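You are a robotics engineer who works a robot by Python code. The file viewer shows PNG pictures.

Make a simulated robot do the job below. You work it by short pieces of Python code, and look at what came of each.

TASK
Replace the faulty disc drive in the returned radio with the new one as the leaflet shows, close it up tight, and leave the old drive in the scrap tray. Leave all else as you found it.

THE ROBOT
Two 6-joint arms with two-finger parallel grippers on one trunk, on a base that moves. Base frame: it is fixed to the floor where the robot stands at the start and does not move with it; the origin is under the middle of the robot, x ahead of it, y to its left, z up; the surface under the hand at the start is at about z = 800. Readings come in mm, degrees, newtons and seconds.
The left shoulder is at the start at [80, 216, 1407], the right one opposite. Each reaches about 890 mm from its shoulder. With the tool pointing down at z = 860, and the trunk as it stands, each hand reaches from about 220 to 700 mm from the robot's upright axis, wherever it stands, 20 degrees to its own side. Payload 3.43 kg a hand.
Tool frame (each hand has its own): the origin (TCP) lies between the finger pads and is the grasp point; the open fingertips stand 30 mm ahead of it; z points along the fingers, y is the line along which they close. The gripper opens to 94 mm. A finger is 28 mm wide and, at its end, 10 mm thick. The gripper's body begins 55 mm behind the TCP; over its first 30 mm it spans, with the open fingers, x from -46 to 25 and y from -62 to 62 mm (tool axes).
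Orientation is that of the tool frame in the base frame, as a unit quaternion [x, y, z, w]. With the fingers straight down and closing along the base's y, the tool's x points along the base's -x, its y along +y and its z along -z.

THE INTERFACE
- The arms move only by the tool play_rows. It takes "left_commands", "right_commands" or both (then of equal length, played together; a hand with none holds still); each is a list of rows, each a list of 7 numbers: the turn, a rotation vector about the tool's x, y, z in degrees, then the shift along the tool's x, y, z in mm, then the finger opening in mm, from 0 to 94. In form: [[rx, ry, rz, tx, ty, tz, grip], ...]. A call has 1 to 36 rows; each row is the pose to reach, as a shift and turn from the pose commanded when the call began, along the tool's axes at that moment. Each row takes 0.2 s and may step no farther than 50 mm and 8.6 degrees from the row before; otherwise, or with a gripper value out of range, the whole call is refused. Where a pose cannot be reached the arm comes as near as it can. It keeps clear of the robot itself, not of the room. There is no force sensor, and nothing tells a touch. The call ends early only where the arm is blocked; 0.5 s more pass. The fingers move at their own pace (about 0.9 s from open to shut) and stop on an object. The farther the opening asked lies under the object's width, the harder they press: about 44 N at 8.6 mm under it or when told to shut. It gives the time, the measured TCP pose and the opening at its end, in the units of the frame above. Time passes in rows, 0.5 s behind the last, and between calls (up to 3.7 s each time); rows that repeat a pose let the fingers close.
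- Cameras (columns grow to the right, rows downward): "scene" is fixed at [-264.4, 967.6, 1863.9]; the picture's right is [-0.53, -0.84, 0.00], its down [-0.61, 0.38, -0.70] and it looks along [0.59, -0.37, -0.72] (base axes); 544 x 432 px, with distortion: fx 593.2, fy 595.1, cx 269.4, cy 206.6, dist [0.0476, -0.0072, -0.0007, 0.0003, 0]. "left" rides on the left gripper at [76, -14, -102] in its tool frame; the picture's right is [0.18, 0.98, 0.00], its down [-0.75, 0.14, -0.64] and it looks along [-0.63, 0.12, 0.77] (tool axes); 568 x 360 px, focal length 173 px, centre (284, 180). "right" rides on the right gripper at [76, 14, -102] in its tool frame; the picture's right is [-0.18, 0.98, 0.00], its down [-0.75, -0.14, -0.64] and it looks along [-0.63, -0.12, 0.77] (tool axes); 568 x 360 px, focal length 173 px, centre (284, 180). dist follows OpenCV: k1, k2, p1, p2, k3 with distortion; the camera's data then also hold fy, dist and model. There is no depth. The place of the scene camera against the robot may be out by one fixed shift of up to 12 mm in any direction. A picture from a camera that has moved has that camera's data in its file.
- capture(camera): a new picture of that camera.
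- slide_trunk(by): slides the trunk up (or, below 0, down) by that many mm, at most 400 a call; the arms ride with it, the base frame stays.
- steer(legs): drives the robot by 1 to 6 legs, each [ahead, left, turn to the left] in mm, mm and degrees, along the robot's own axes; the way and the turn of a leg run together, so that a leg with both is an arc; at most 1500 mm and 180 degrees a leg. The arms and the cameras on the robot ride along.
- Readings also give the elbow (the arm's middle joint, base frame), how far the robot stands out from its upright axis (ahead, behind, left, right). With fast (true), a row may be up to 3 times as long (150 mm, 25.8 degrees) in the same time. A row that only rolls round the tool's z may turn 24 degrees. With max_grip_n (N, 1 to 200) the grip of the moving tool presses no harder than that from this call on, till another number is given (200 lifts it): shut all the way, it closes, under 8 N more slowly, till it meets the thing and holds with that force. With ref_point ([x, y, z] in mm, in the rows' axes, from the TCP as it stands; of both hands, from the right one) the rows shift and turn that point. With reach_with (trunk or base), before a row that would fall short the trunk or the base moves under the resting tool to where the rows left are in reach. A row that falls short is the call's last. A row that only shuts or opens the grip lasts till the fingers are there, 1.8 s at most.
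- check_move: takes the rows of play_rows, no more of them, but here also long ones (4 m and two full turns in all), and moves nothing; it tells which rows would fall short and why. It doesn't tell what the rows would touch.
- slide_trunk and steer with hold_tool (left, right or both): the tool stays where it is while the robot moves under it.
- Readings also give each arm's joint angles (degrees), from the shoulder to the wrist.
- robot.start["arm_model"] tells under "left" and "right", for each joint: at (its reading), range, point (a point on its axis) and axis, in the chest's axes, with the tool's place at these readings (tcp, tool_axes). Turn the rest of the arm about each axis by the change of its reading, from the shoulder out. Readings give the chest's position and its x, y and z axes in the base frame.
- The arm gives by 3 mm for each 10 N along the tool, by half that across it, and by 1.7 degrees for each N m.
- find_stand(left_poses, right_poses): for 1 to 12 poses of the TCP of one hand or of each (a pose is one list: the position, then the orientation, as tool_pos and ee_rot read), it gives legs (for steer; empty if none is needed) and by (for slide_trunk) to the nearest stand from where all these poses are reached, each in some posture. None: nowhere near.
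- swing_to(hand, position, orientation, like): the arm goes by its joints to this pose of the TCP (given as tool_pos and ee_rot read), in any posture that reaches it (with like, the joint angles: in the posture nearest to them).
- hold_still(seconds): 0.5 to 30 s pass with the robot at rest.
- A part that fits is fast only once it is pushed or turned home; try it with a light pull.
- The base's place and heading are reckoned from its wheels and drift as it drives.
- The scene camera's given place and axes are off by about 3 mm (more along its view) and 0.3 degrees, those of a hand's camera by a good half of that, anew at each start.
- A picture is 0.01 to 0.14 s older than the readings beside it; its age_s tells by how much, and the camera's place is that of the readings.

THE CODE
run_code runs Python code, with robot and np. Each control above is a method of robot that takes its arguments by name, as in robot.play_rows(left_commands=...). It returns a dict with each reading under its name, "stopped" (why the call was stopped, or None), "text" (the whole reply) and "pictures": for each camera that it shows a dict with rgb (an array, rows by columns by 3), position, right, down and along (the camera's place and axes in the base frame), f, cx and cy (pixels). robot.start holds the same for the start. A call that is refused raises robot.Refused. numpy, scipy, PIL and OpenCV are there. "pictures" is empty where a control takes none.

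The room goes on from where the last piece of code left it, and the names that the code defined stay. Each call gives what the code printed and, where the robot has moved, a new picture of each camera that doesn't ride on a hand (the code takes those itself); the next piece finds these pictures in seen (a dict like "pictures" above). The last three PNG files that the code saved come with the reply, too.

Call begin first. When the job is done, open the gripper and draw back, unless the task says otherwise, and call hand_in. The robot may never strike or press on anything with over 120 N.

Request:
begin()

```text
The code runs in /workdir/runs/start0.
time_s: 0.0
left_tool_pos: [415.3, 426.9, 951.4]
left_ee_rot: [0.001, 1.0, 0.001, -0.001]
left_opening: 94.1
left_joint angles: [32.4, 8.8, 0.0, 106.4, 0.0, -115.2, -32.4]
left_elbow: [158.2, 262.6, 1051.1]
right_tool_pos: [525.0, 82.4, 951.5]
right_ee_rot: [0.0, 1.0, 0.0, -0.001]
right_opening: 93.8
right_joint angles: [-33.8, 31.0, 0.0, 73.2, 0.0, -104.1, 33.8]
right_elbow: [258.4, -94.8, 1116.7]
trunk travel left (down, up): [-738.0, 102.0]
robot x, y, heading: [-1.0, 0.6, -0.0]
stands out: [578.0, 332.0, 489.0, 312.0]
chest position: [0.0, -0.1, 1406.4]
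chest axes: [[1.0, 0.0, -0.0002], [0.0, 1.0, -0.0001], [0.0002, 0.0001, 1.0]]
at 0 s; pictures: scene
```

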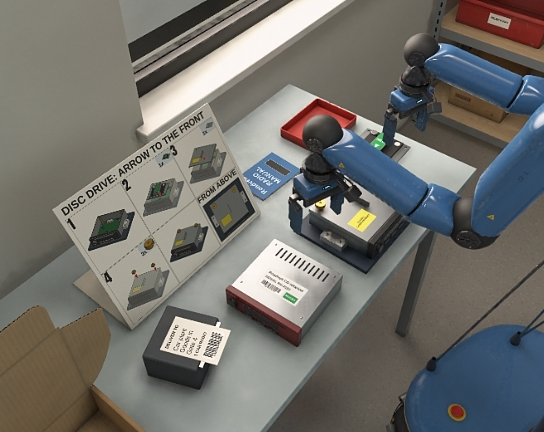

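```python
import numpy as np, cv2, json
from PIL import Image
print(robot.start.keys())
print(robot.start['arm_model'])
print([m for m in dir(robot) if not m.startswith('_')])
def save(p,name,s=2,crop=None):
    im=Image.fromarray(p['rgb'] if isinstance(p,dict) else p)
    if crop: im=im.crop(crop)
    im=im.resize((int(im.width*s),int(im.height*s)),Image.LANCZOS)
    im.save(name)
P={}
for c in ['scene','left','right']:
    r=robot.capture(camera=c)
    P[c]=r['pictures'][c]
    print({k:v for k,v in P[c].items() if k!='rgb'})
    save(P[c],c+'.png',2.5)
```

```text
dict_keys(['stopped', 'text', 'time_s', 'left_tool_pos', 'left_ee_rot', 'left_opening', 'left_joint angles', 'left_elbow', 'right_tool_pos', 'right_ee_rot', 'right_opening', 'right_joint angles', 'right_elbow', 'trunk travel left (down, up)', 'robot x, y, heading', 'stands out', 'chest position', 'chest axes', 'pictures', 'arm_model'])
{'left': {'at': [32.35, 8.85, 0.0, 106.38, 0.0, -115.17, -32.35], 'range': [[-107.0, 107.0], [-66.0, 124.0], [0.0, 0.0], [2.0, 147.0], [-164.0, 164.0], [-115.0, 115.0], [-172.0, 172.0]], 'point': [[79.7, 215.5, 102.1], [79.7, 215.5, 0.3], [93.8, 224.4, -107.2], [157.8, 264.9, -352.2], [248.7, 322.6, -342.3], [413.7, 427.1, -250.2], [413.8, 427.1, -320.2]], 'axis': [[-0.0002, -0.0001, 1.0], [0.5352, -0.8447, 0.0], [0.0, 0.0, 0.0], [0.5352, -0.8447, 0.0], [-0.7641, -0.4841, -0.4265], [0.5352, -0.8447, 0.0], [-0.0011, -0.0007, 1.0]], 'slides': [False, False, False, False, False, False, False], 'tcp': [414.0, 427.2, -455.2], 'tool_axes': [[-1.0, 0.0, -0.0011], [0.0, 1.0, 0.0007], [0.0011, 0.0007, -1.0]]}, 'right': {'at': [-33.78, 30.96, 0.0, 73.15, 0.0, -104.11, 33.78], 'range': [[-107.0, 107.0], [-66.0, 124.0], [0.0, 0.0], [2.0, 147.0], [-164.0, 164.0], [-115.0, 115.0], [-172.0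, 172.0]], 'point': [[79.7, -215.8, 102.1], [79.7, -215.8, 0.2], [126.2, -184.7, -93.0], [261.1, -94.4, -291.5], [350.5, -34.6, -302.6], [524.6, 81.8, -249.9], [524.6, 81.8, -319.9]], 'axis': [[0.0002, 0.0001, -1.0], [0.556, -0.8312, 0.0], [0.0, 0.0, 0.0], [0.556, -0.8312, 0.0], [0.806, 0.5392, 0.2441], [0.556, -0.8312, 0.0001], [0.0003, 0.0001, -1.0]], 'slides': [False, False, False, False, False, False, False], 'tcp': [524.7, 81.8, -454.9], 'tool_axes': [[-1.0, 0.0, -0.0003], [0.0, 1.0, 0.0001], [0.0003, 0.0001, -1.0]]}}
['Refused', 'start']
{'position': array([-264.4,  967.6, 1863.9]), 'right': array([-0.5349, -0.8449,  0.    ]), 'down': array([-0.6071,  0.3844, -0.6955]), 'along': array([ 0.5876, -0.372 , -0.7186]), 'f': 593.2, 'cx': 269.4, 'cy': 206.6, 'fy': 595.1, 'dist': array([ 0.0476, -0.0072, -0.0007,  0.0003,  0.    ]), 'model': 'radial', 'age_s': 0.039}
{'position': array([ 339.7,  413.5, 1051.6]), 'right': array([-1.831e-01,  9.831e-01,  9.000e-04]), 'down': array([0.7522, 0.1395, 0.6441]), 'along': array([ 0.633 ,  0.1187, -0.7649]), 'f': 173.3, 'cx': 284.0, 'cy': 180.0, 'age_s': 0.041}
{'position': array([ 449.6,   95.9, 1052.8]), 'right': array([1.842e-01, 9.829e-01, 5.000e-04]), 'down': array([ 0.7545, -0.1417,  0.6409]), 'along': array([ 0.63  , -0.1177, -0.7676]), 'f': 173.3, 'cx': 284.0, 'cy': 180.0, 'age_s': 0.036}
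at 0 s; pictures: scene.png, left.png, right.png
```

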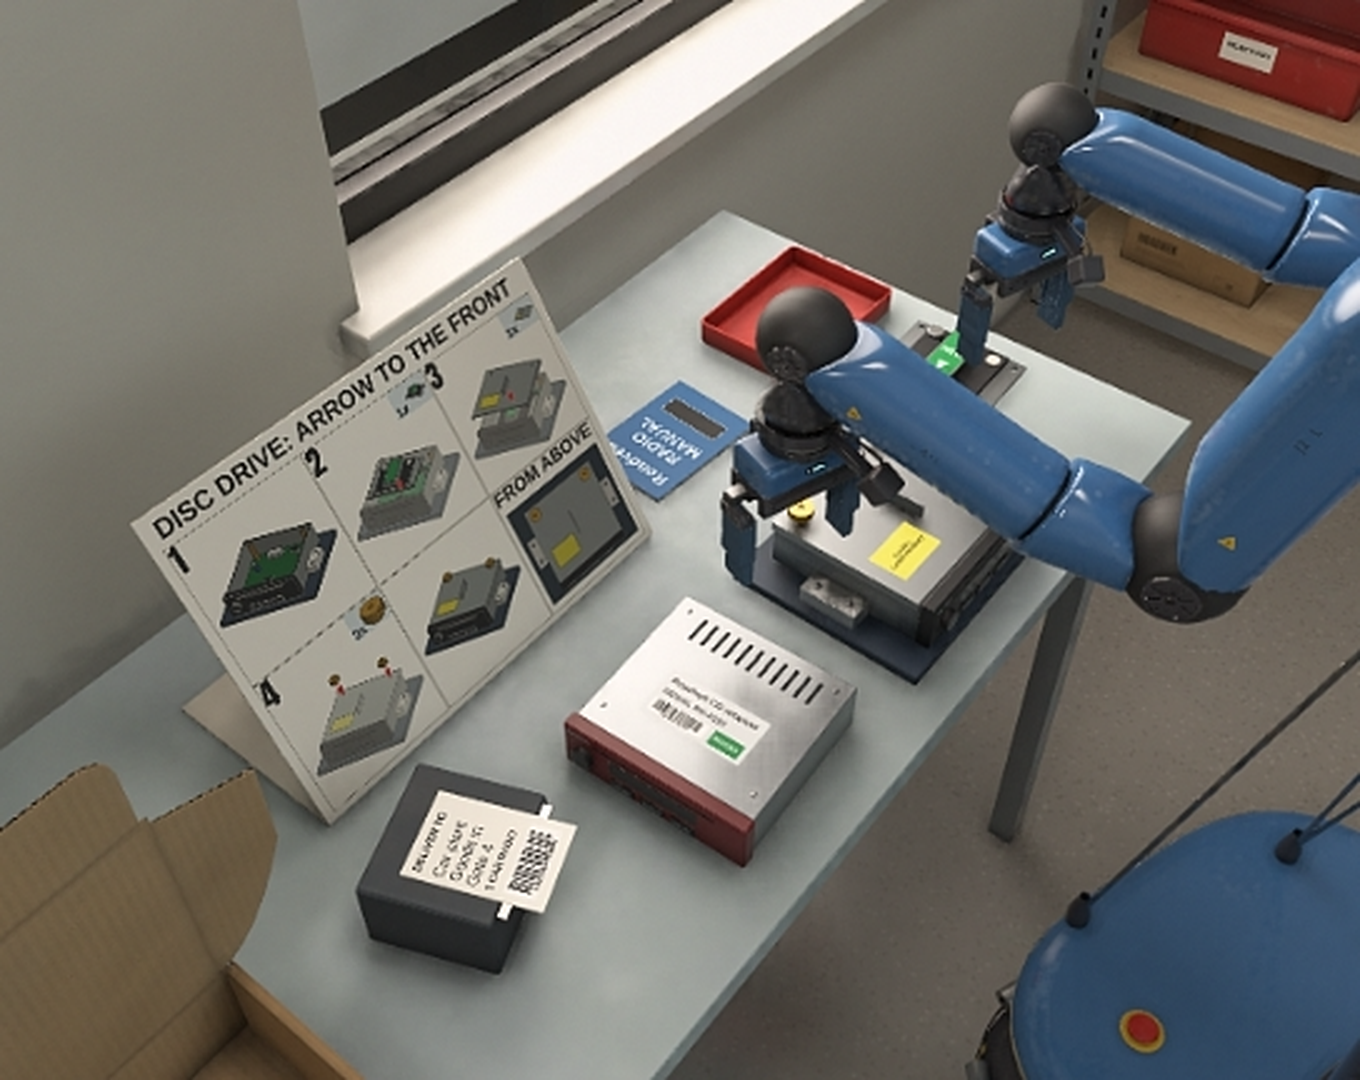

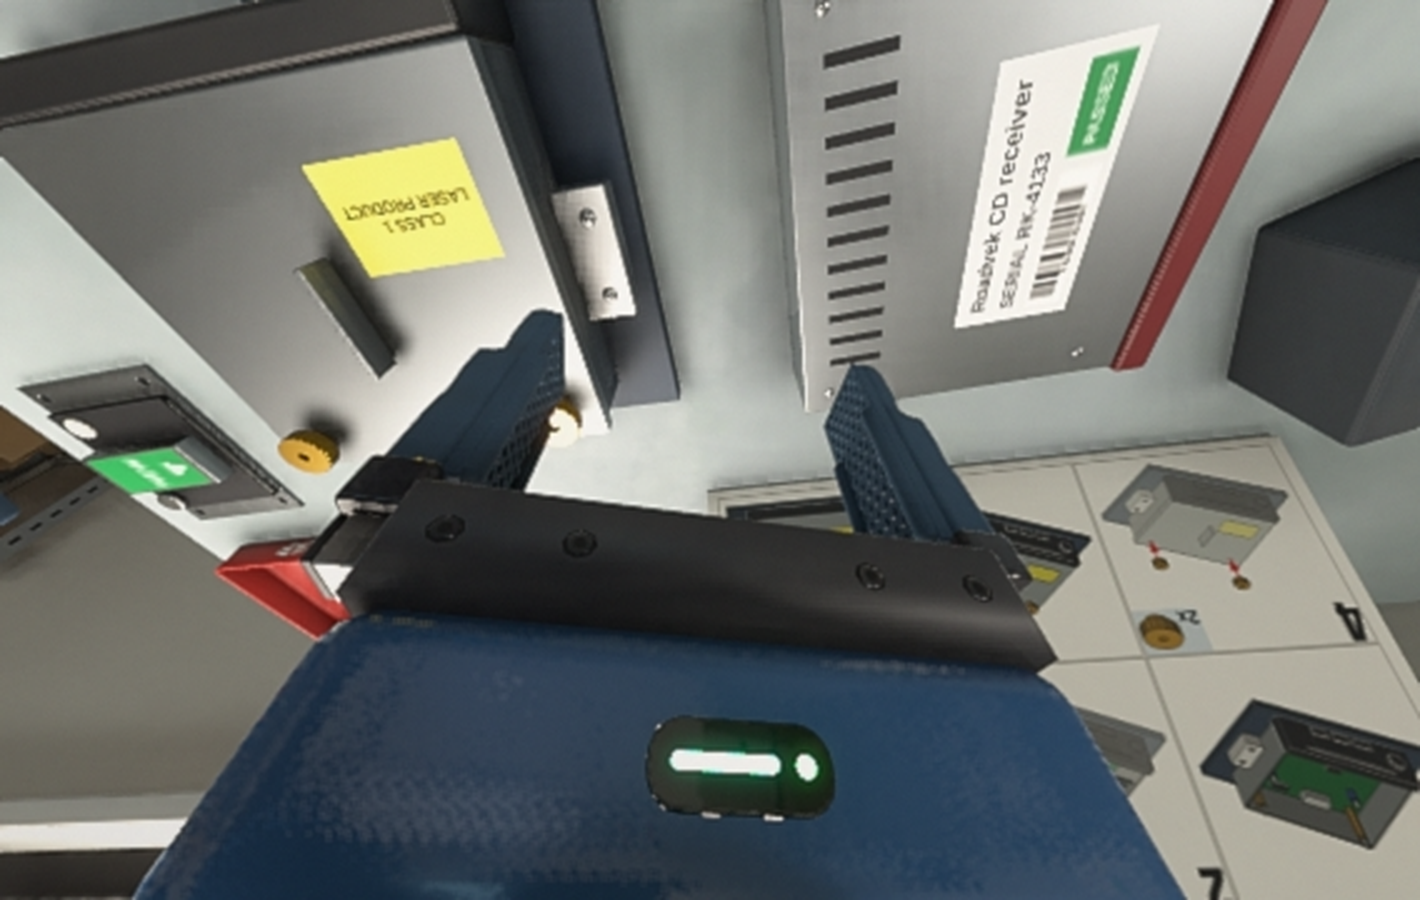

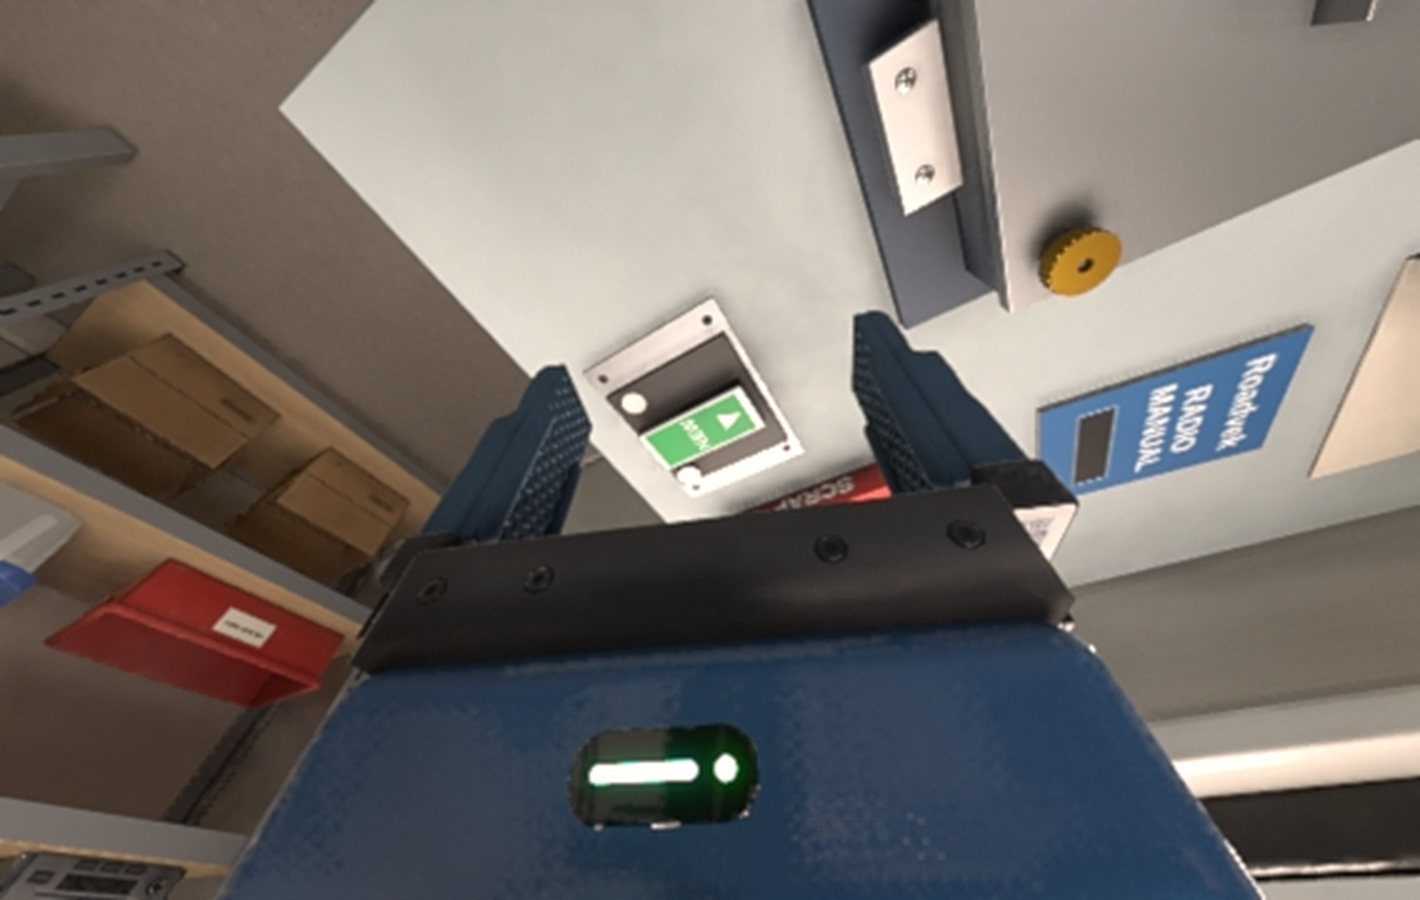

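```python
from scipy.spatial.transform import Rotation as Rot
def ray(p,u,v):
    if 'dist' in p and p['dist'] is not None:
        K=np.array([[p['f'],0,p['cx']],[0,p.get('fy',p['f']),p['cy']],[0,0,1]])
        x,y=cv2.undistortPoints(np.array([[[u,v]]],float),K,np.array(p['dist']))[0,0]
    else:
        x=(u-p['cx'])/p['f']; y=(v-p['cy'])/p['f']
    d=x*np.array(p['right'])+y*np.array(p['down'])+np.array(p['along'])
    return np.array(p['position'],float),d/np.linalg.norm(d)
def onz(p,u,v,z):
    o,d=ray(p,u,v); return o+d*(z-o[2])/d[2]
def proj(p,X):
    X=np.array(X,float)-p['position']
    c=np.array([X@p['right'],X@p['down'],X@p['along']])
    x,y=c[0]/c[2],c[1]/c[2]
    if 'dist' in p and p['dist'] is not None:
        k1,k2,p1,p2,k3=p['dist']; r2=x*x+y*y; k=1+k1*r2+k2*r2*r2+k3*r2**3
        x,y=x*k+2*p1*x*y+p2*(r2+2*x*x), y*k+p1*(r2+2*y*y)+2*p2*x*y
    return np.array([p['f']*x+p['cx'],p.get('fy',p['f'])*y+p['cy']])
def tri(obs):
    A=np.zeros((3,3));b=np.zeros(3);rs=[]
    for p,u,v in obs:
        o,d=ray(p,u,v);M=np.eye(3)-np.outer(d,d);A+=M;b+=M@o;rs.append((o,M))
    X=np.linalg.solve(A,b)
    return X,[float(np.linalg.norm(M@(X-o))) for o,M in rs]
np.set_printoptions(precision=1,suppress=True)
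def s2p(u,v,s=2.5): return ((u+.5)/s-.5,(v+.5)/s-.5)
save(P['scene'],'leaf.png',6,(45,95,270,335))
sc=P['scene']
for n,uv in dict(leafBL=(330,822),leafBR=(650,540),tab1=(722,212),tab2=(1189,421),tab3=(665,1078),plate=(917,682),plate2=(760,593),tray=(703,340),man=(660,500),man2=(680,381),rad2=(745,863)).items():
    print(n,onz(sc,*s2p(*uv),800))
print('nutR',tri([(P['left'],*s2p(307,455)),(P['right'],*s2p(1085,263))]))
print('nutL',tri([(P['left'],*s2p(562,425)),(P['scene'],*s2p(801,508))]))
print('NEW',tri([(P['left'],*s2p(173,467)),(P['right'],*s2p(729,419))]))
print('corner',tri([(P['scene'],*s2p(1189,421)),(P['right'],*s2p(280,107))]))
```

```text
leafBL [461.8 846.2 800. ]
leafBR [592.1 453.6 800. ]
tab1 [1018.1   85.5  800. ]
tab2 [ 433.5 -118.8  800. ]
tab3 [130.4 725.7 800. ]
plate [314.8 342.3 800. ]
plate2 [477.5 401.4 800. ]
tray [822.4 241.2 800. ]
man [633.7 416.1 800. ]
man2 [777.  300.9 800. ]
rad2 [245.1 577.  800. ]
nutR (array([527.4, 229.6, 876.3]), [0.30698732119075434, 0.3069873211908964])
nutL (array([461.3, 371.7, 907.7]), [3.859999471619716, 3.859999471619862])
NEW (array([612.6,  77.3, 824.2]), [0.3988251517971292, 0.39882515179729966])
corner (array([420. , -91.1, 819.2]), [5.87339624793925, 5.873396247939152])
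at 0 s; pictures: leaf.png
```

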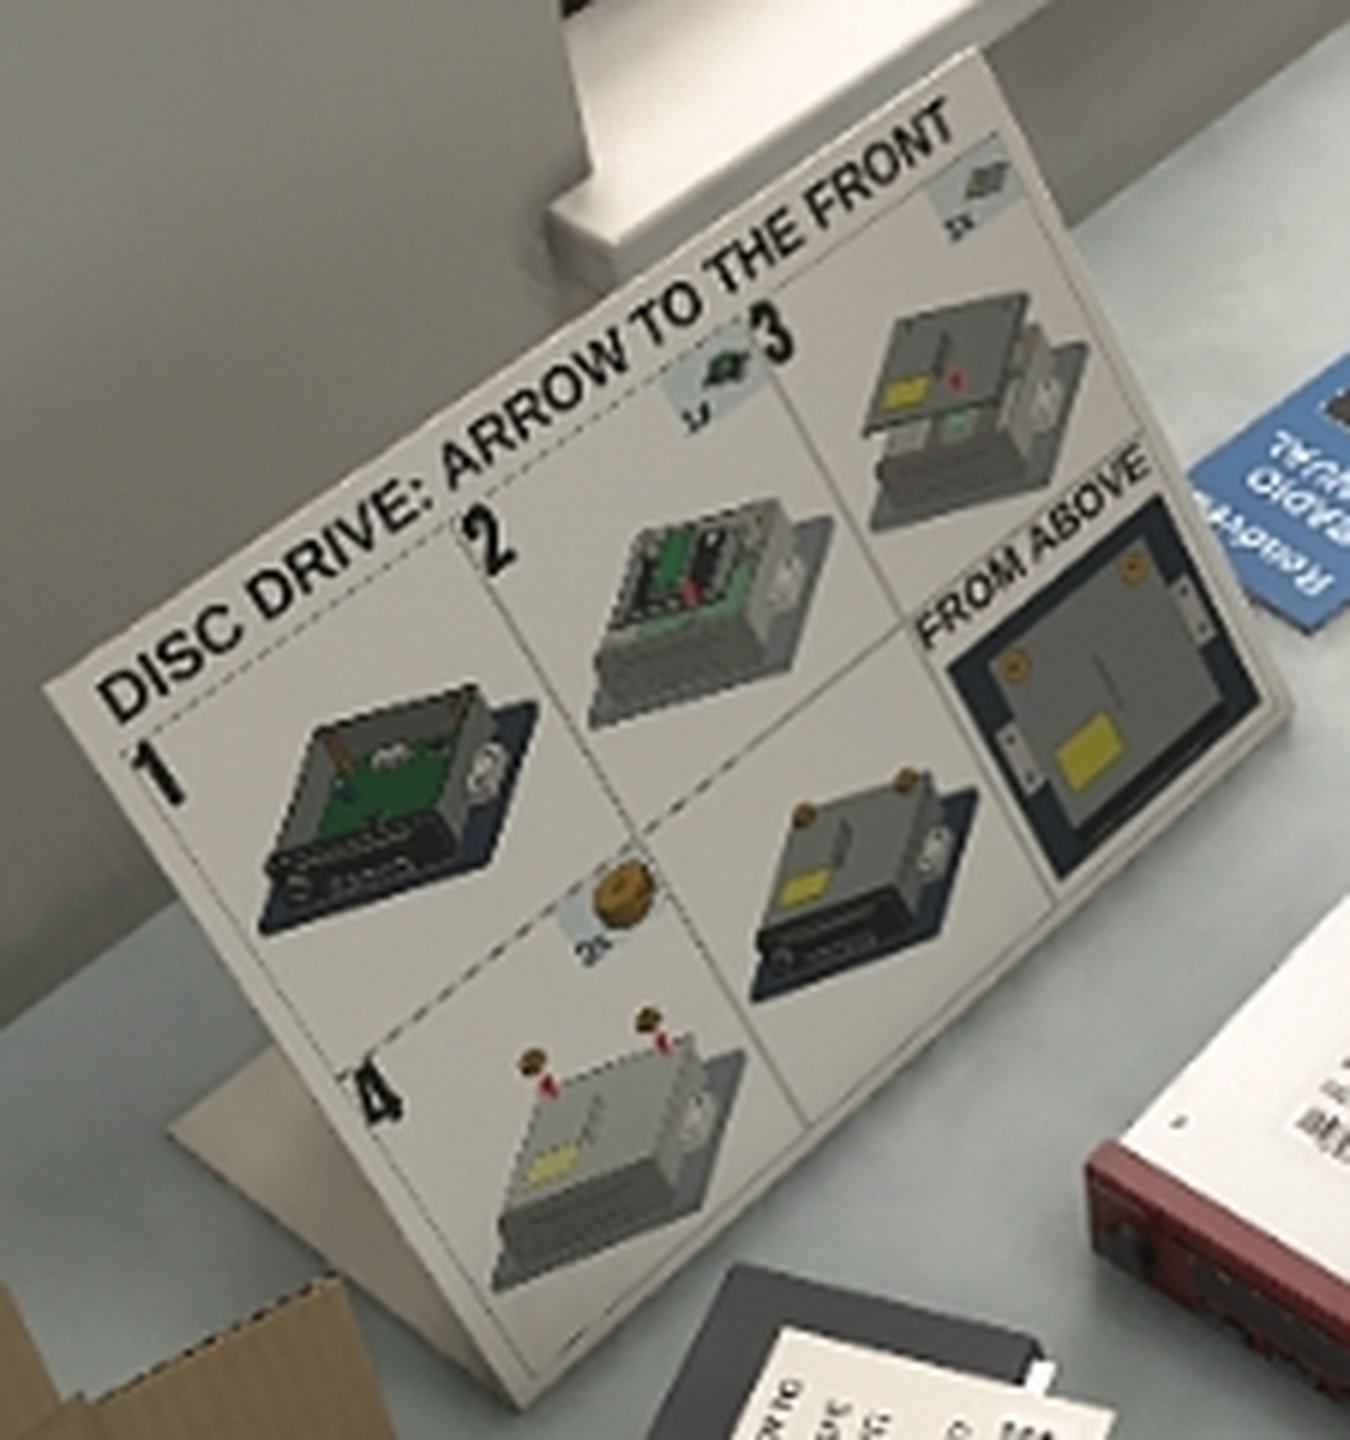

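```python
from scipy.spatial.transform import Slerp
S=dict(robot.start)
C={}; G={'left':94.0,'right':94.0}
def upd(r):
    for k,v in r.items():
        if k!='pictures': S[k]=v
    return r
def meas(h): return np.array(S[h+'_tool_pos'],float),Rot.from_quat(S[h+'_ee_rot'])
def sync(h): C[h]=meas(h)
sync('left');sync('right')
def down(yaw=0,pitch=0,roll=0):
    # yaw about base z; pitch>0 leans fingers toward the yawed +x
    return Rot.from_euler('z',yaw,degrees=True)*Rot.from_euler('y',-pitch,degrees=True)*Rot.from_euler('x',roll,degrees=True)*Rot.from_quat([0,1,0,0])
def yawof(R):
    m=R.as_matrix(); return np.degrees(np.arctan2(-m[0,1],m[1,1]))
def rel(h,p,R,g):
    p0,R0=C[h]
    return list((R0.inv()*R).as_rotvec(degrees=True))+list(R0.inv().apply(np.array(p)-p0))+[float(g)]
def path(p0,R0,p1,R1,step=30,ang=7,n=None):
    a=np.degrees((R0.inv()*R1).magnitude())
    if n is None: n=max(1,int(np.ceil(max(np.linalg.norm(p1-p0)/step,a/ang))))
    rv=(R0.inv()*R1).as_rotvec()
    return [(p0+(p1-p0)*i/n,R0*Rot.from_rotvec(rv*i/n)) for i in range(1,n+1)]
def status(h):
    p,R=meas(h);pc,Rc=C[h]
    print(h,'t=%.0f'%S['time_s'],'pos',p,'yaw %.1f'%yawof(R),'z',np.round(R.as_matrix()[:,2],3).tolist(),'err',p-pc,'rerr',(R*Rc.inv()).as_rotvec(degrees=True),'open',S[h+'_opening'],'j',S[h+'_joint angles'],'stop',S.get('stopped'))
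def play(h,poses,grips=None,quiet=False,**kw):
    if grips is None: grips=[G[h]]*len(poses)
    i=0
    while i<len(poses):
        ch=[];j=i
        while j<len(poses) and j-i<36 and np.degrees((C[h][1].inv()*poses[j][1]).magnitude())<175:
            ch.append(rel(h,poses[j][0],poses[j][1],grips[j]));j+=1
        r=upd(robot.play_rows(**{h+'_commands':ch},**kw))
        C[h]=(np.array(poses[j-1][0],float),poses[j-1][1]);G[h]=grips[j-1]
        if r['stopped']:
            print('STOPPED',r['stopped'],r['text']);status(h);sync(h);return False
        i=j
    if not quiet: status(h)
    return True
def go(h,p=None,R=None,g=None,step=30,ang=7,n=None,**kw):
    p0,R0=C[h]
    p=p0 if p is None else np.array(p,float); R=R0 if R is None else R
    ps=path(p0,R0,p,R,step,ang,n)
    return play(h,ps,[G[h] if g is None else g]*len(ps),**kw)
def chk(h,p,R):
    r=robot.check_move(**{h+'_commands':[rel(h,p,R,G[h])]}); print(r['text']); return r
def grip(h,g,**kw):
    return play(h,[C[h]],[g],**kw)
def cap(c,name=None,s=2.5,crop=None,flip=False):
    r=robot.capture(camera=c);p=r['pictures'][c]
    if name: save(p,name,s,crop)
    return p
print(chk('left',[420,600,1060],down(18,50)).keys())
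```

```text
every row is in reach
dict_keys(['stopped', 'text', 'every row is in reach', 'pictures'])
at 0 s; pictures: scene
```

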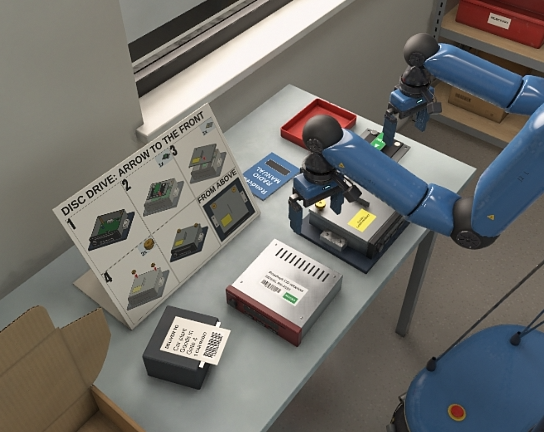

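```python
go('left',[415,470,1030],down(10,15))
go('left',[460,620,985],down(18,45))
p=cap('left');P['leaf1']=p
save(p['rgb'][::-1,::-1].copy(),'l.png',2.5)
```

```text
left t=2 pos [ 414.5  471.3 1029.1] yaw 10.0 z [0.26, 0.049, -0.964] err [-0.5  1.3 -0.9] rerr [ 0.2 -0.3 -0. ] open 94.1 j [41.2, 10.4, 0.0, 118.2, 8.6, -115.1, -26.6] stop None
left t=4 pos [457.4 621.  983.8] yaw 18.4 z [0.67, 0.221, -0.708] err [-2.6  1.  -1.2] rerr [-0.1  0.1  0.4] open 94.1 j [56.2, 13.4, 0.0, 95.5, 27.0, -72.6, -37.5] stop None
at 4 s; pictures: scene, l.png
```

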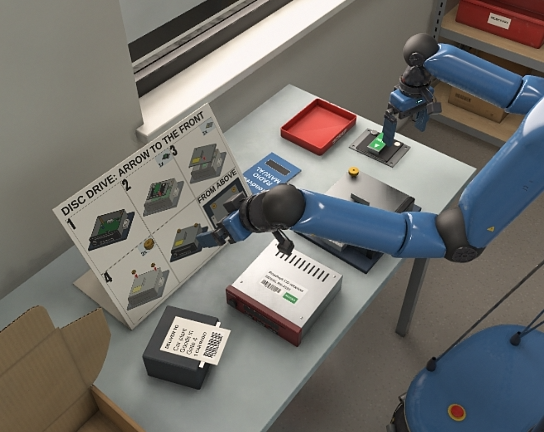

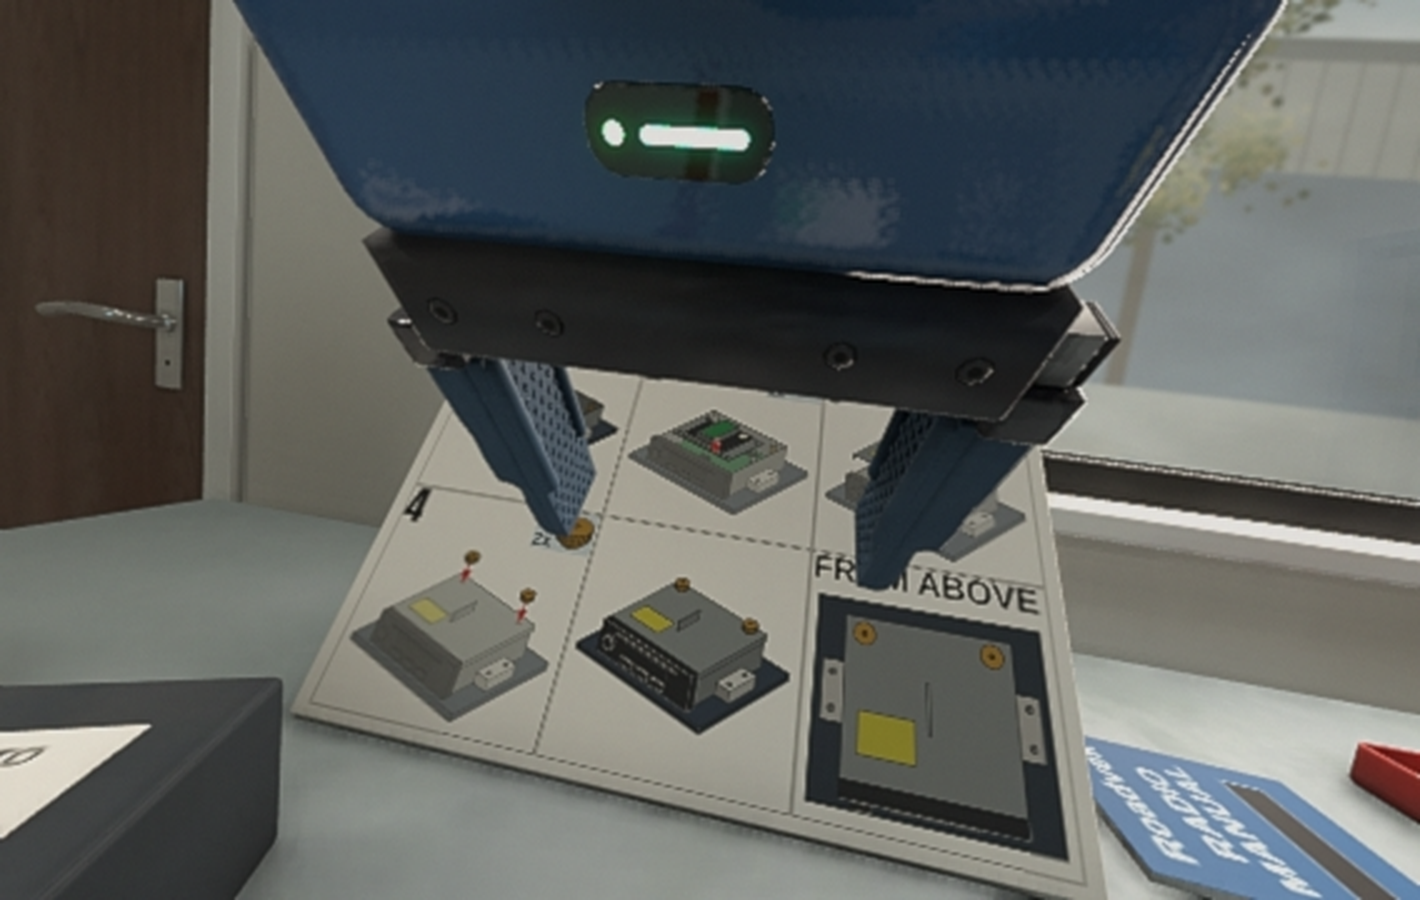

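```python
print('TL',tri([(sc,*s2p(330,822)),(P['leaf1'],*s2p(1419-293,899-712))]))
go('left',[510,640,1075],down(18,45))
p=cap('left');P['leaf2']=p
save(p['rgb'][::-1,::-1].copy(),'l.png',4,(100,140,500,360))
```

```text
TL (array([453.2, 847.3, 809.6]), [1.6943624875236465, 1.6943624875235714])
left t=5 pos [ 508.2  640.5 1074.9] yaw 18.2 z [0.671, 0.218, -0.709] err [-1.8  0.5 -0.1] rerr [-0.2  0.1  0.2] open 94.1 j [52.5, 24.7, 0.0, 95.4, 23.6, -81.4, -29.4] stop None
at 5 s; pictures: scene, l.png
```

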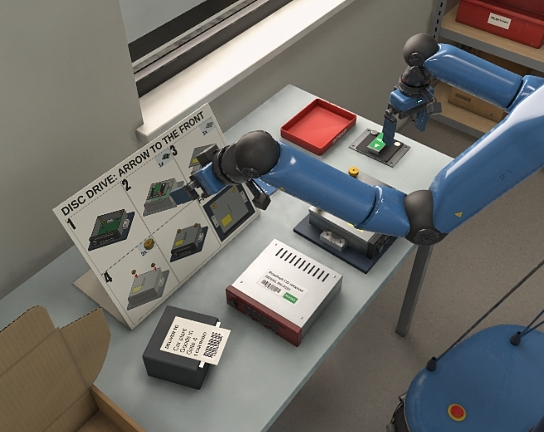

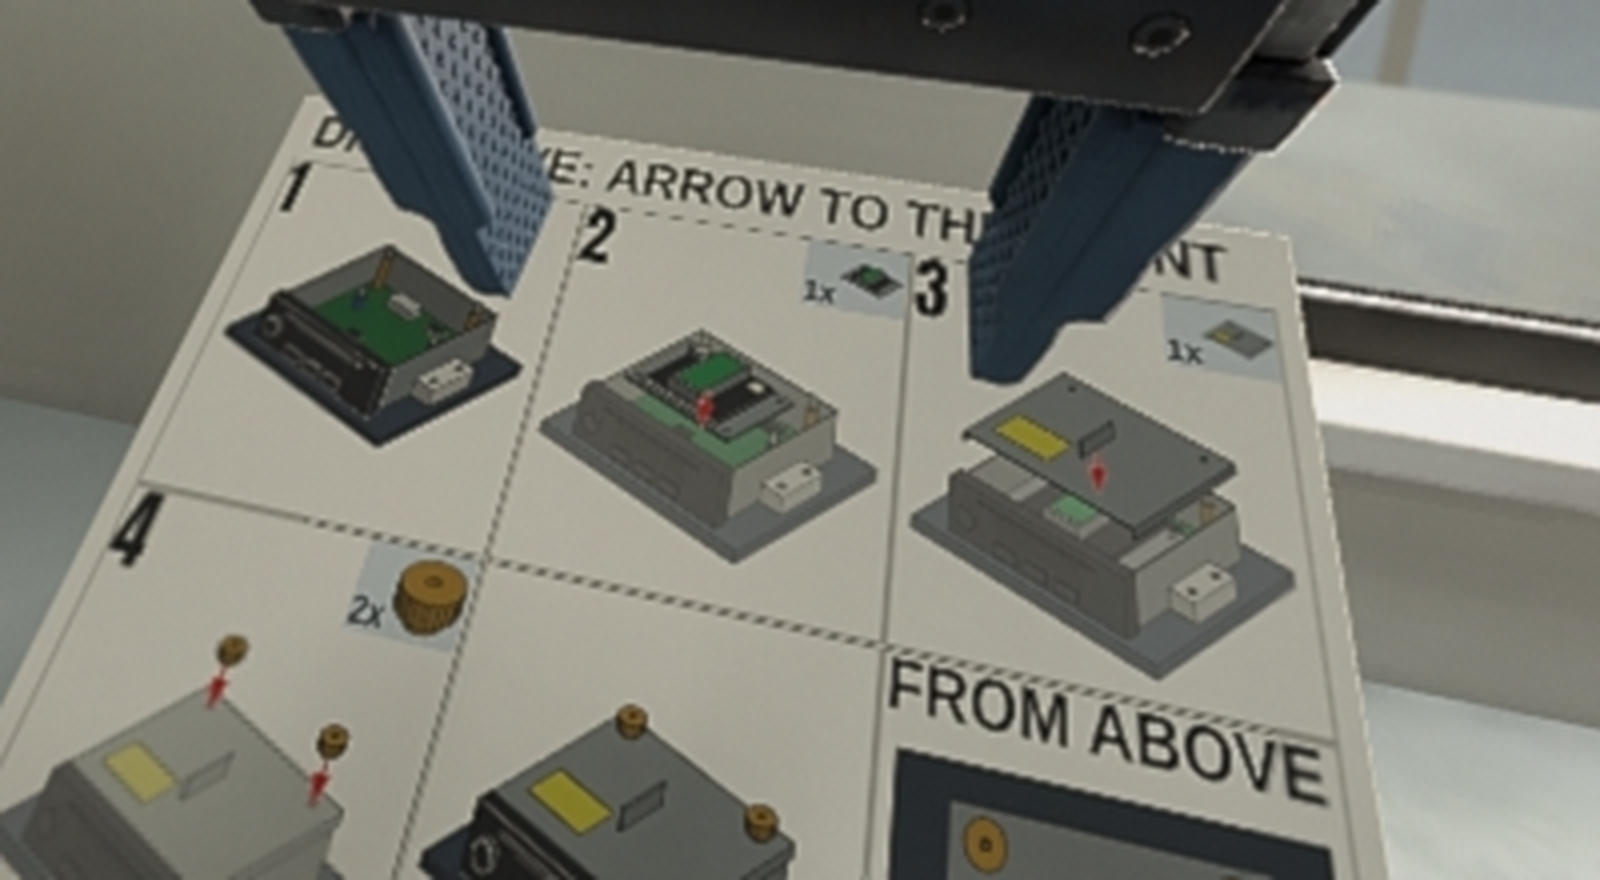

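```python
go('left',[440,520,1060],down(18,15))
go('left',[480,310,990],down(19,0))
P['r1']=cap('left','l1.png')
go('left',[510,320,940],down(19,0))
P['r2']=cap('left','l2.png')
```

```text
left t=6 pos [ 442.4  525.6 1058.4] yaw 18.4 z [0.272, 0.09, -0.958] err [ 2.4  5.6 -1.6] rerr [ 0.5 -1.6  0.4] open 94.1 j [43.6, 19.7, 0.0, 110.6, 7.8, -115.1, -21.0] stop None
left t=7 pos [ 446.3  509.  1050.6] yaw 18.4 z [0.261, 0.086, -0.962] err [-33.7 199.   60.6] rerr [  5.1 -15.1  -0.6] open 94.1 j [41.4, 18.3, 0.0, 111.4, 6.7, -114.9, -19.4] stop None
left t=8 pos [ 487.8  522.1 1012. ] yaw 18.3 z [0.259, 0.084, -0.962] err [-22.2 202.1  72. ] rerr [  5.  -15.   -0.6] open 94.1 j [39.2, 20.9, 0.0, 99.2, 5.8, -105.4, -18.6] stop None
at 8 s; pictures: scene, l1.png, l2.png
```

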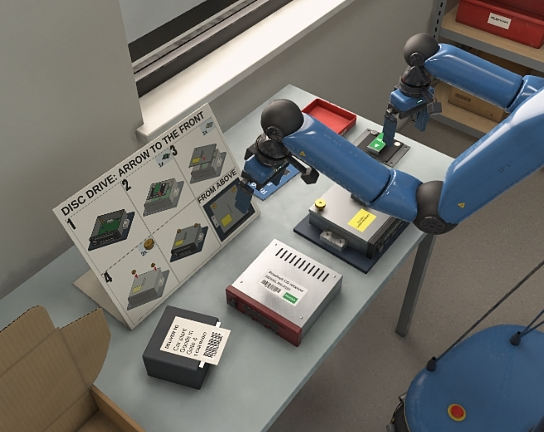

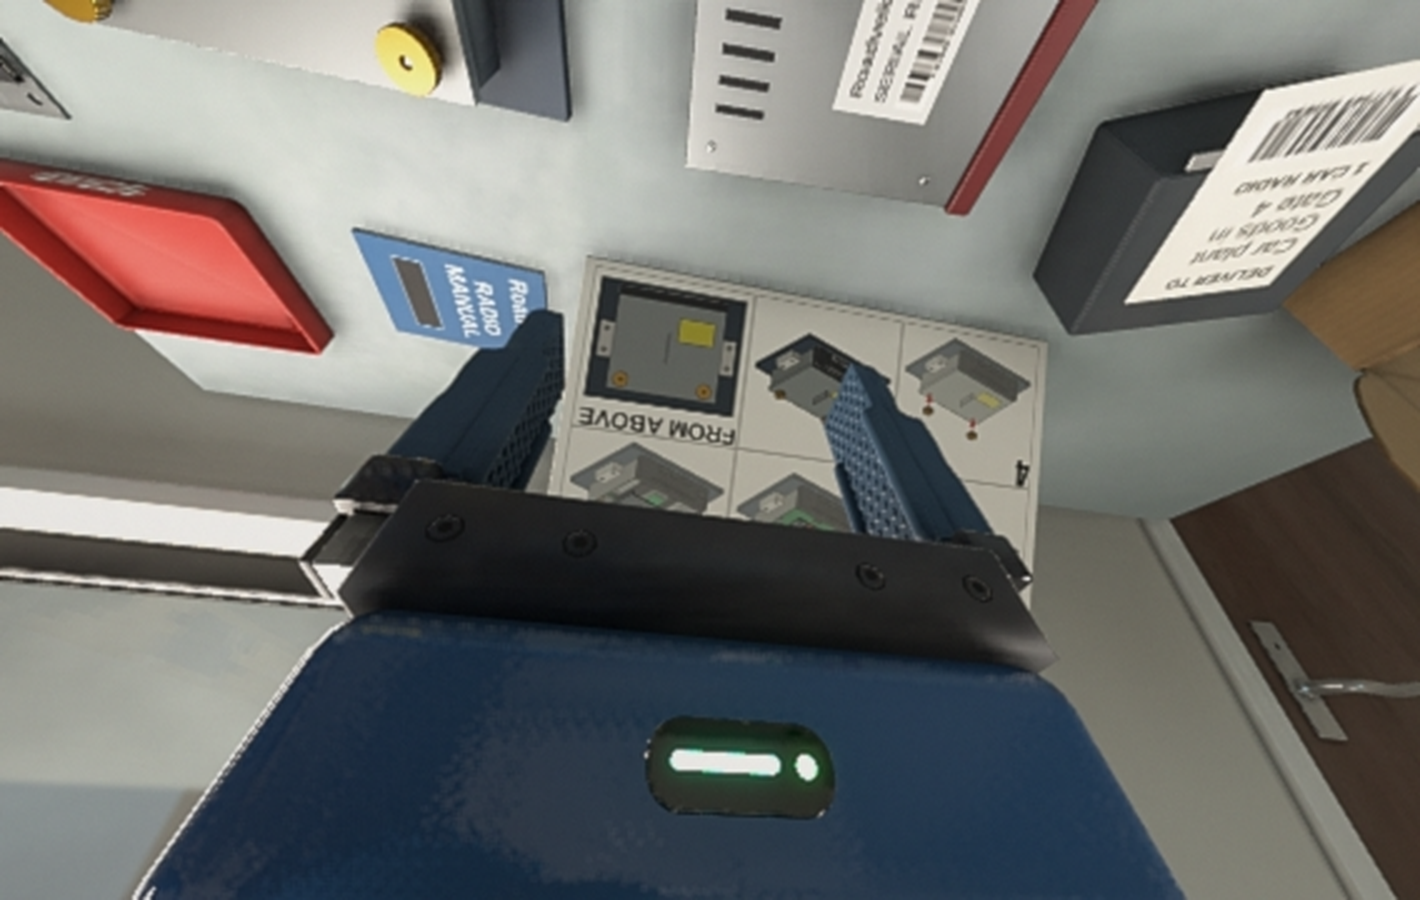

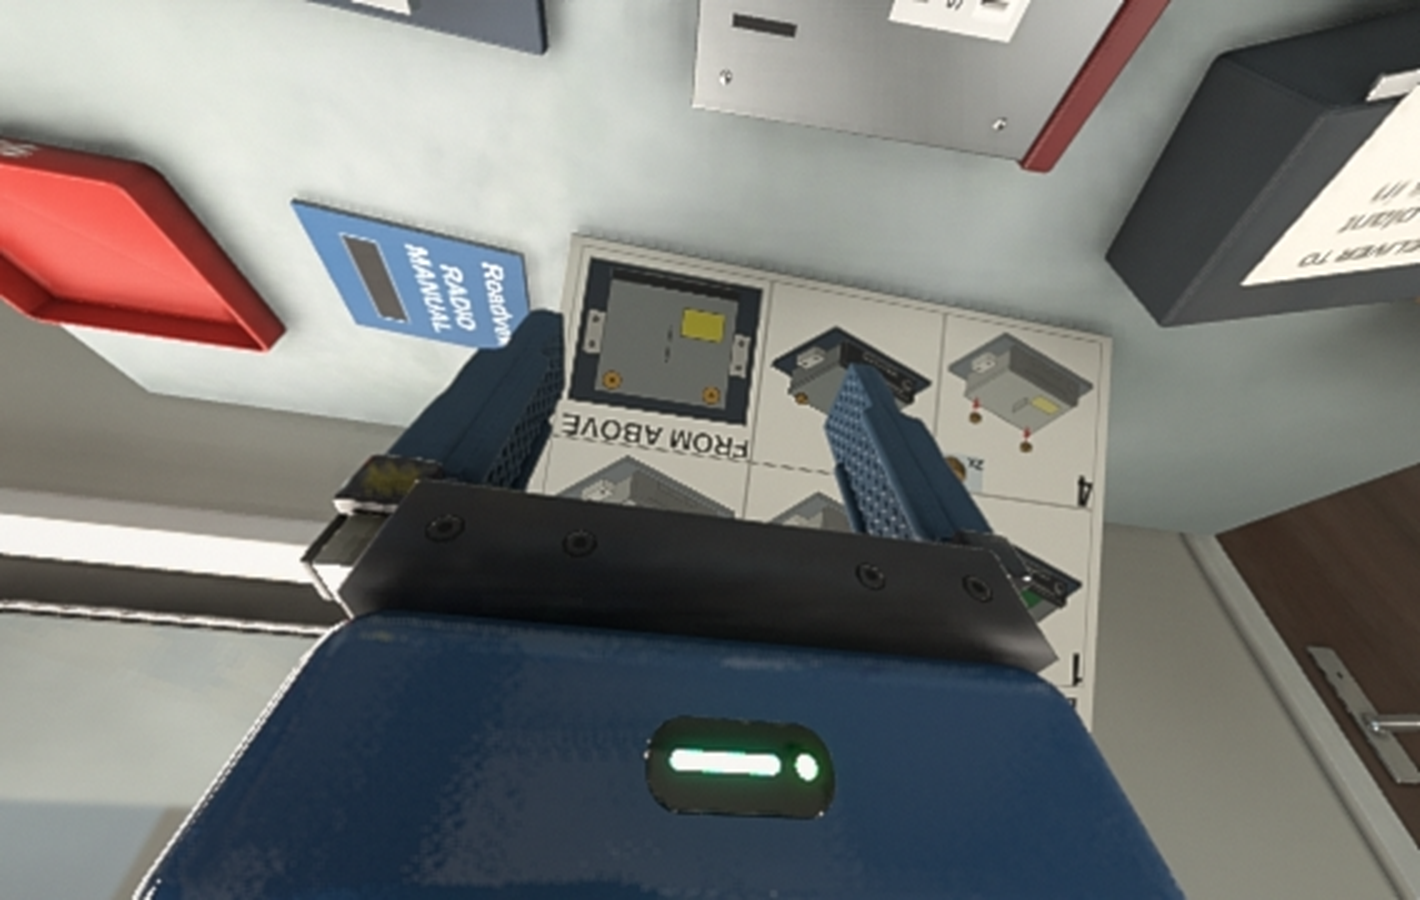

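```python
sync('left')
r=robot.check_move(left_commands=[rel('left',[480,310,1050],down(19,0),94)]);print(r)
class Short(Exception): pass
def play(h,poses,grips=None,quiet=False,tol=10,check=True,**kw):
    if grips is None: grips=[G[h]]*len(poses)
    i=0
    while i<len(poses):
        ch=[];j=i
        while j<len(poses) and j-i<36 and np.degrees((C[h][1].inv()*poses[j][1]).magnitude())<175:
            ch.append(rel(h,poses[j][0],poses[j][1],grips[j]));j+=1
        if check:
            r=robot.check_move(**{h+'_commands':ch})
            if not r['text'].startswith('every row is in reach'): raise Short('check: '+r['text'])
        r=upd(robot.play_rows(**{h+'_commands':ch},**kw))
        global LAST; LAST=r
        C[h]=(np.array(poses[j-1][0],float),poses[j-1][1]);G[h]=grips[j-1]
        p,R=meas(h)
        if r['stopped'] or 'short' in r['text'] or np.linalg.norm(p-C[h][0])>tol:
            status(h);print(r['text'])
            if r['stopped'] or 'short' in r['text']: sync(h)
            raise Short(str(r['stopped']))
        i=j
    if not quiet: status(h)
    return True
def trunk(by,**kw):
    r=upd(robot.slide_trunk(by=by,**kw)); print(r['text']); sync('left');sync('right')
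trunk(95)
```

```text
{'stopped': None, 'text': 'left hand would fall short: row 1 (row 1: joint 5 at its end (1 is at the shoulder); short by 138.0 mm and 11.0 degrees; the last pose is in reach with the trunk moved by 100.0 mm; with reach_with the robot looks for a place from which the rows are in reach)', 'left hand would fall short': 'row 1 (row 1: joint 5 at its end (1 is at the shoulder); short by 138.0 mm and 11.0 degrees; the last pose is in reach with the trunk moved by 100.0 mm; with reach_with the robot looks for a place from which the rows are in reach)', 'pictures': {}}
time_s: 9.8
left_tool_pos: [488.6, 521.9, 1106.2]
left_ee_rot: [-0.158, 0.978, 0.021, 0.136]
left_opening: 94.1
left_joint angles: [39.1, 20.9, 0.0, 99.1, 5.8, -105.3, -18.5]
left_elbow: [207.3, 318.4, 1178.3]
right_tool_pos: [525.9, 82.5, 1045.9]
right_ee_rot: [0.0, 1.0, 0.0, -0.001]
right_opening: 93.8
right_joint angles: [-33.8, 31.0, 0.0, 72.9, 0.0, -103.9, 33.8]
right_elbow: [260.4, -91.0, 1208.0]
trunk travel left (down, up): [-833.0, 7.0]
robot x, y, heading: [-1.0, 0.6, -0.0]
stands out: [578.0, 332.0, 585.0, 312.0]
chest position: [0.3, 0.0, 1502.3]
chest axes: [[1.0, 0.0, -0.0003], [0.0, 1.0, -0.0001], [0.0003, 0.0001, 1.0]]
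at 10 s; pictures: scene
```

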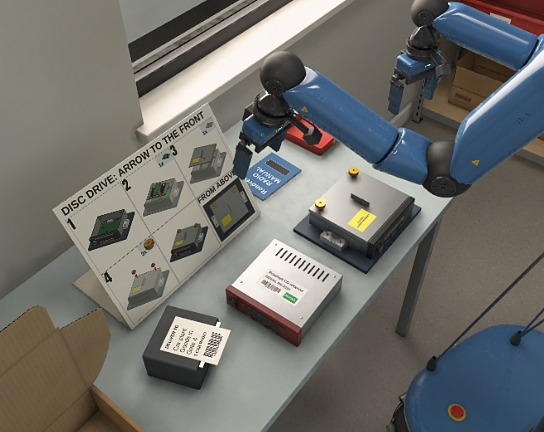

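```python
P['sc1']=seen['scene']
go('right',[520,-40,1030],down(0,0))
go('left',[490,400,1030],down(19,0))
go('left',[450,290,1000],down(19,0))
P['r1']=cap('left','l1.png')
go('left',[490,305,950],down(19,0))
P['r2']=cap('left','l2.png')
```

```text
right t=11 pos [ 519.8  -40.5 1030.2] yaw -0.0 z [-0.002, 0.0, -1.0] err [-0.2 -0.5  0.2] rerr [0.  0.1 0. ] open 93.8 j [-21.7, 20.0, 0.0, 87.7, 0.0, -107.7, 21.8] stop None
left t=13 pos [ 489.   400.2 1029.8] yaw 19.0 z [-0.003, 0.006, -1.0] err [-1.   0.2 -0.2] rerr [0.3 0.2 0. ] open 94.1 j [24.1, 16.1, 0.0, 93.3, -0.4, -109.5, -5.4] stop None
left t=14 pos [ 446.8  289.3 1002.1] yaw 18.9 z [-0.007, 0.003, -1.0] err [-3.2 -0.7  2.1] rerr [ 0.2  0.4 -0.1] open 94.1 j [11.3, 4.0, 0.0, 104.2, -0.2, -108.5, 7.5] stop None
left t=16 pos [487.2 306.2 950.6] yaw 18.9 z [-0.008, -0.001, -1.0] err [-2.8  1.2  0.6] rerr [-0.1  0.5 -0.1] open 94.1 j [12.5, 9.9, 0.0, 87.6, -0.1, -97.9, 6.4] stop None
at 16 s; pictures: scene, l1.png, l2.png
```

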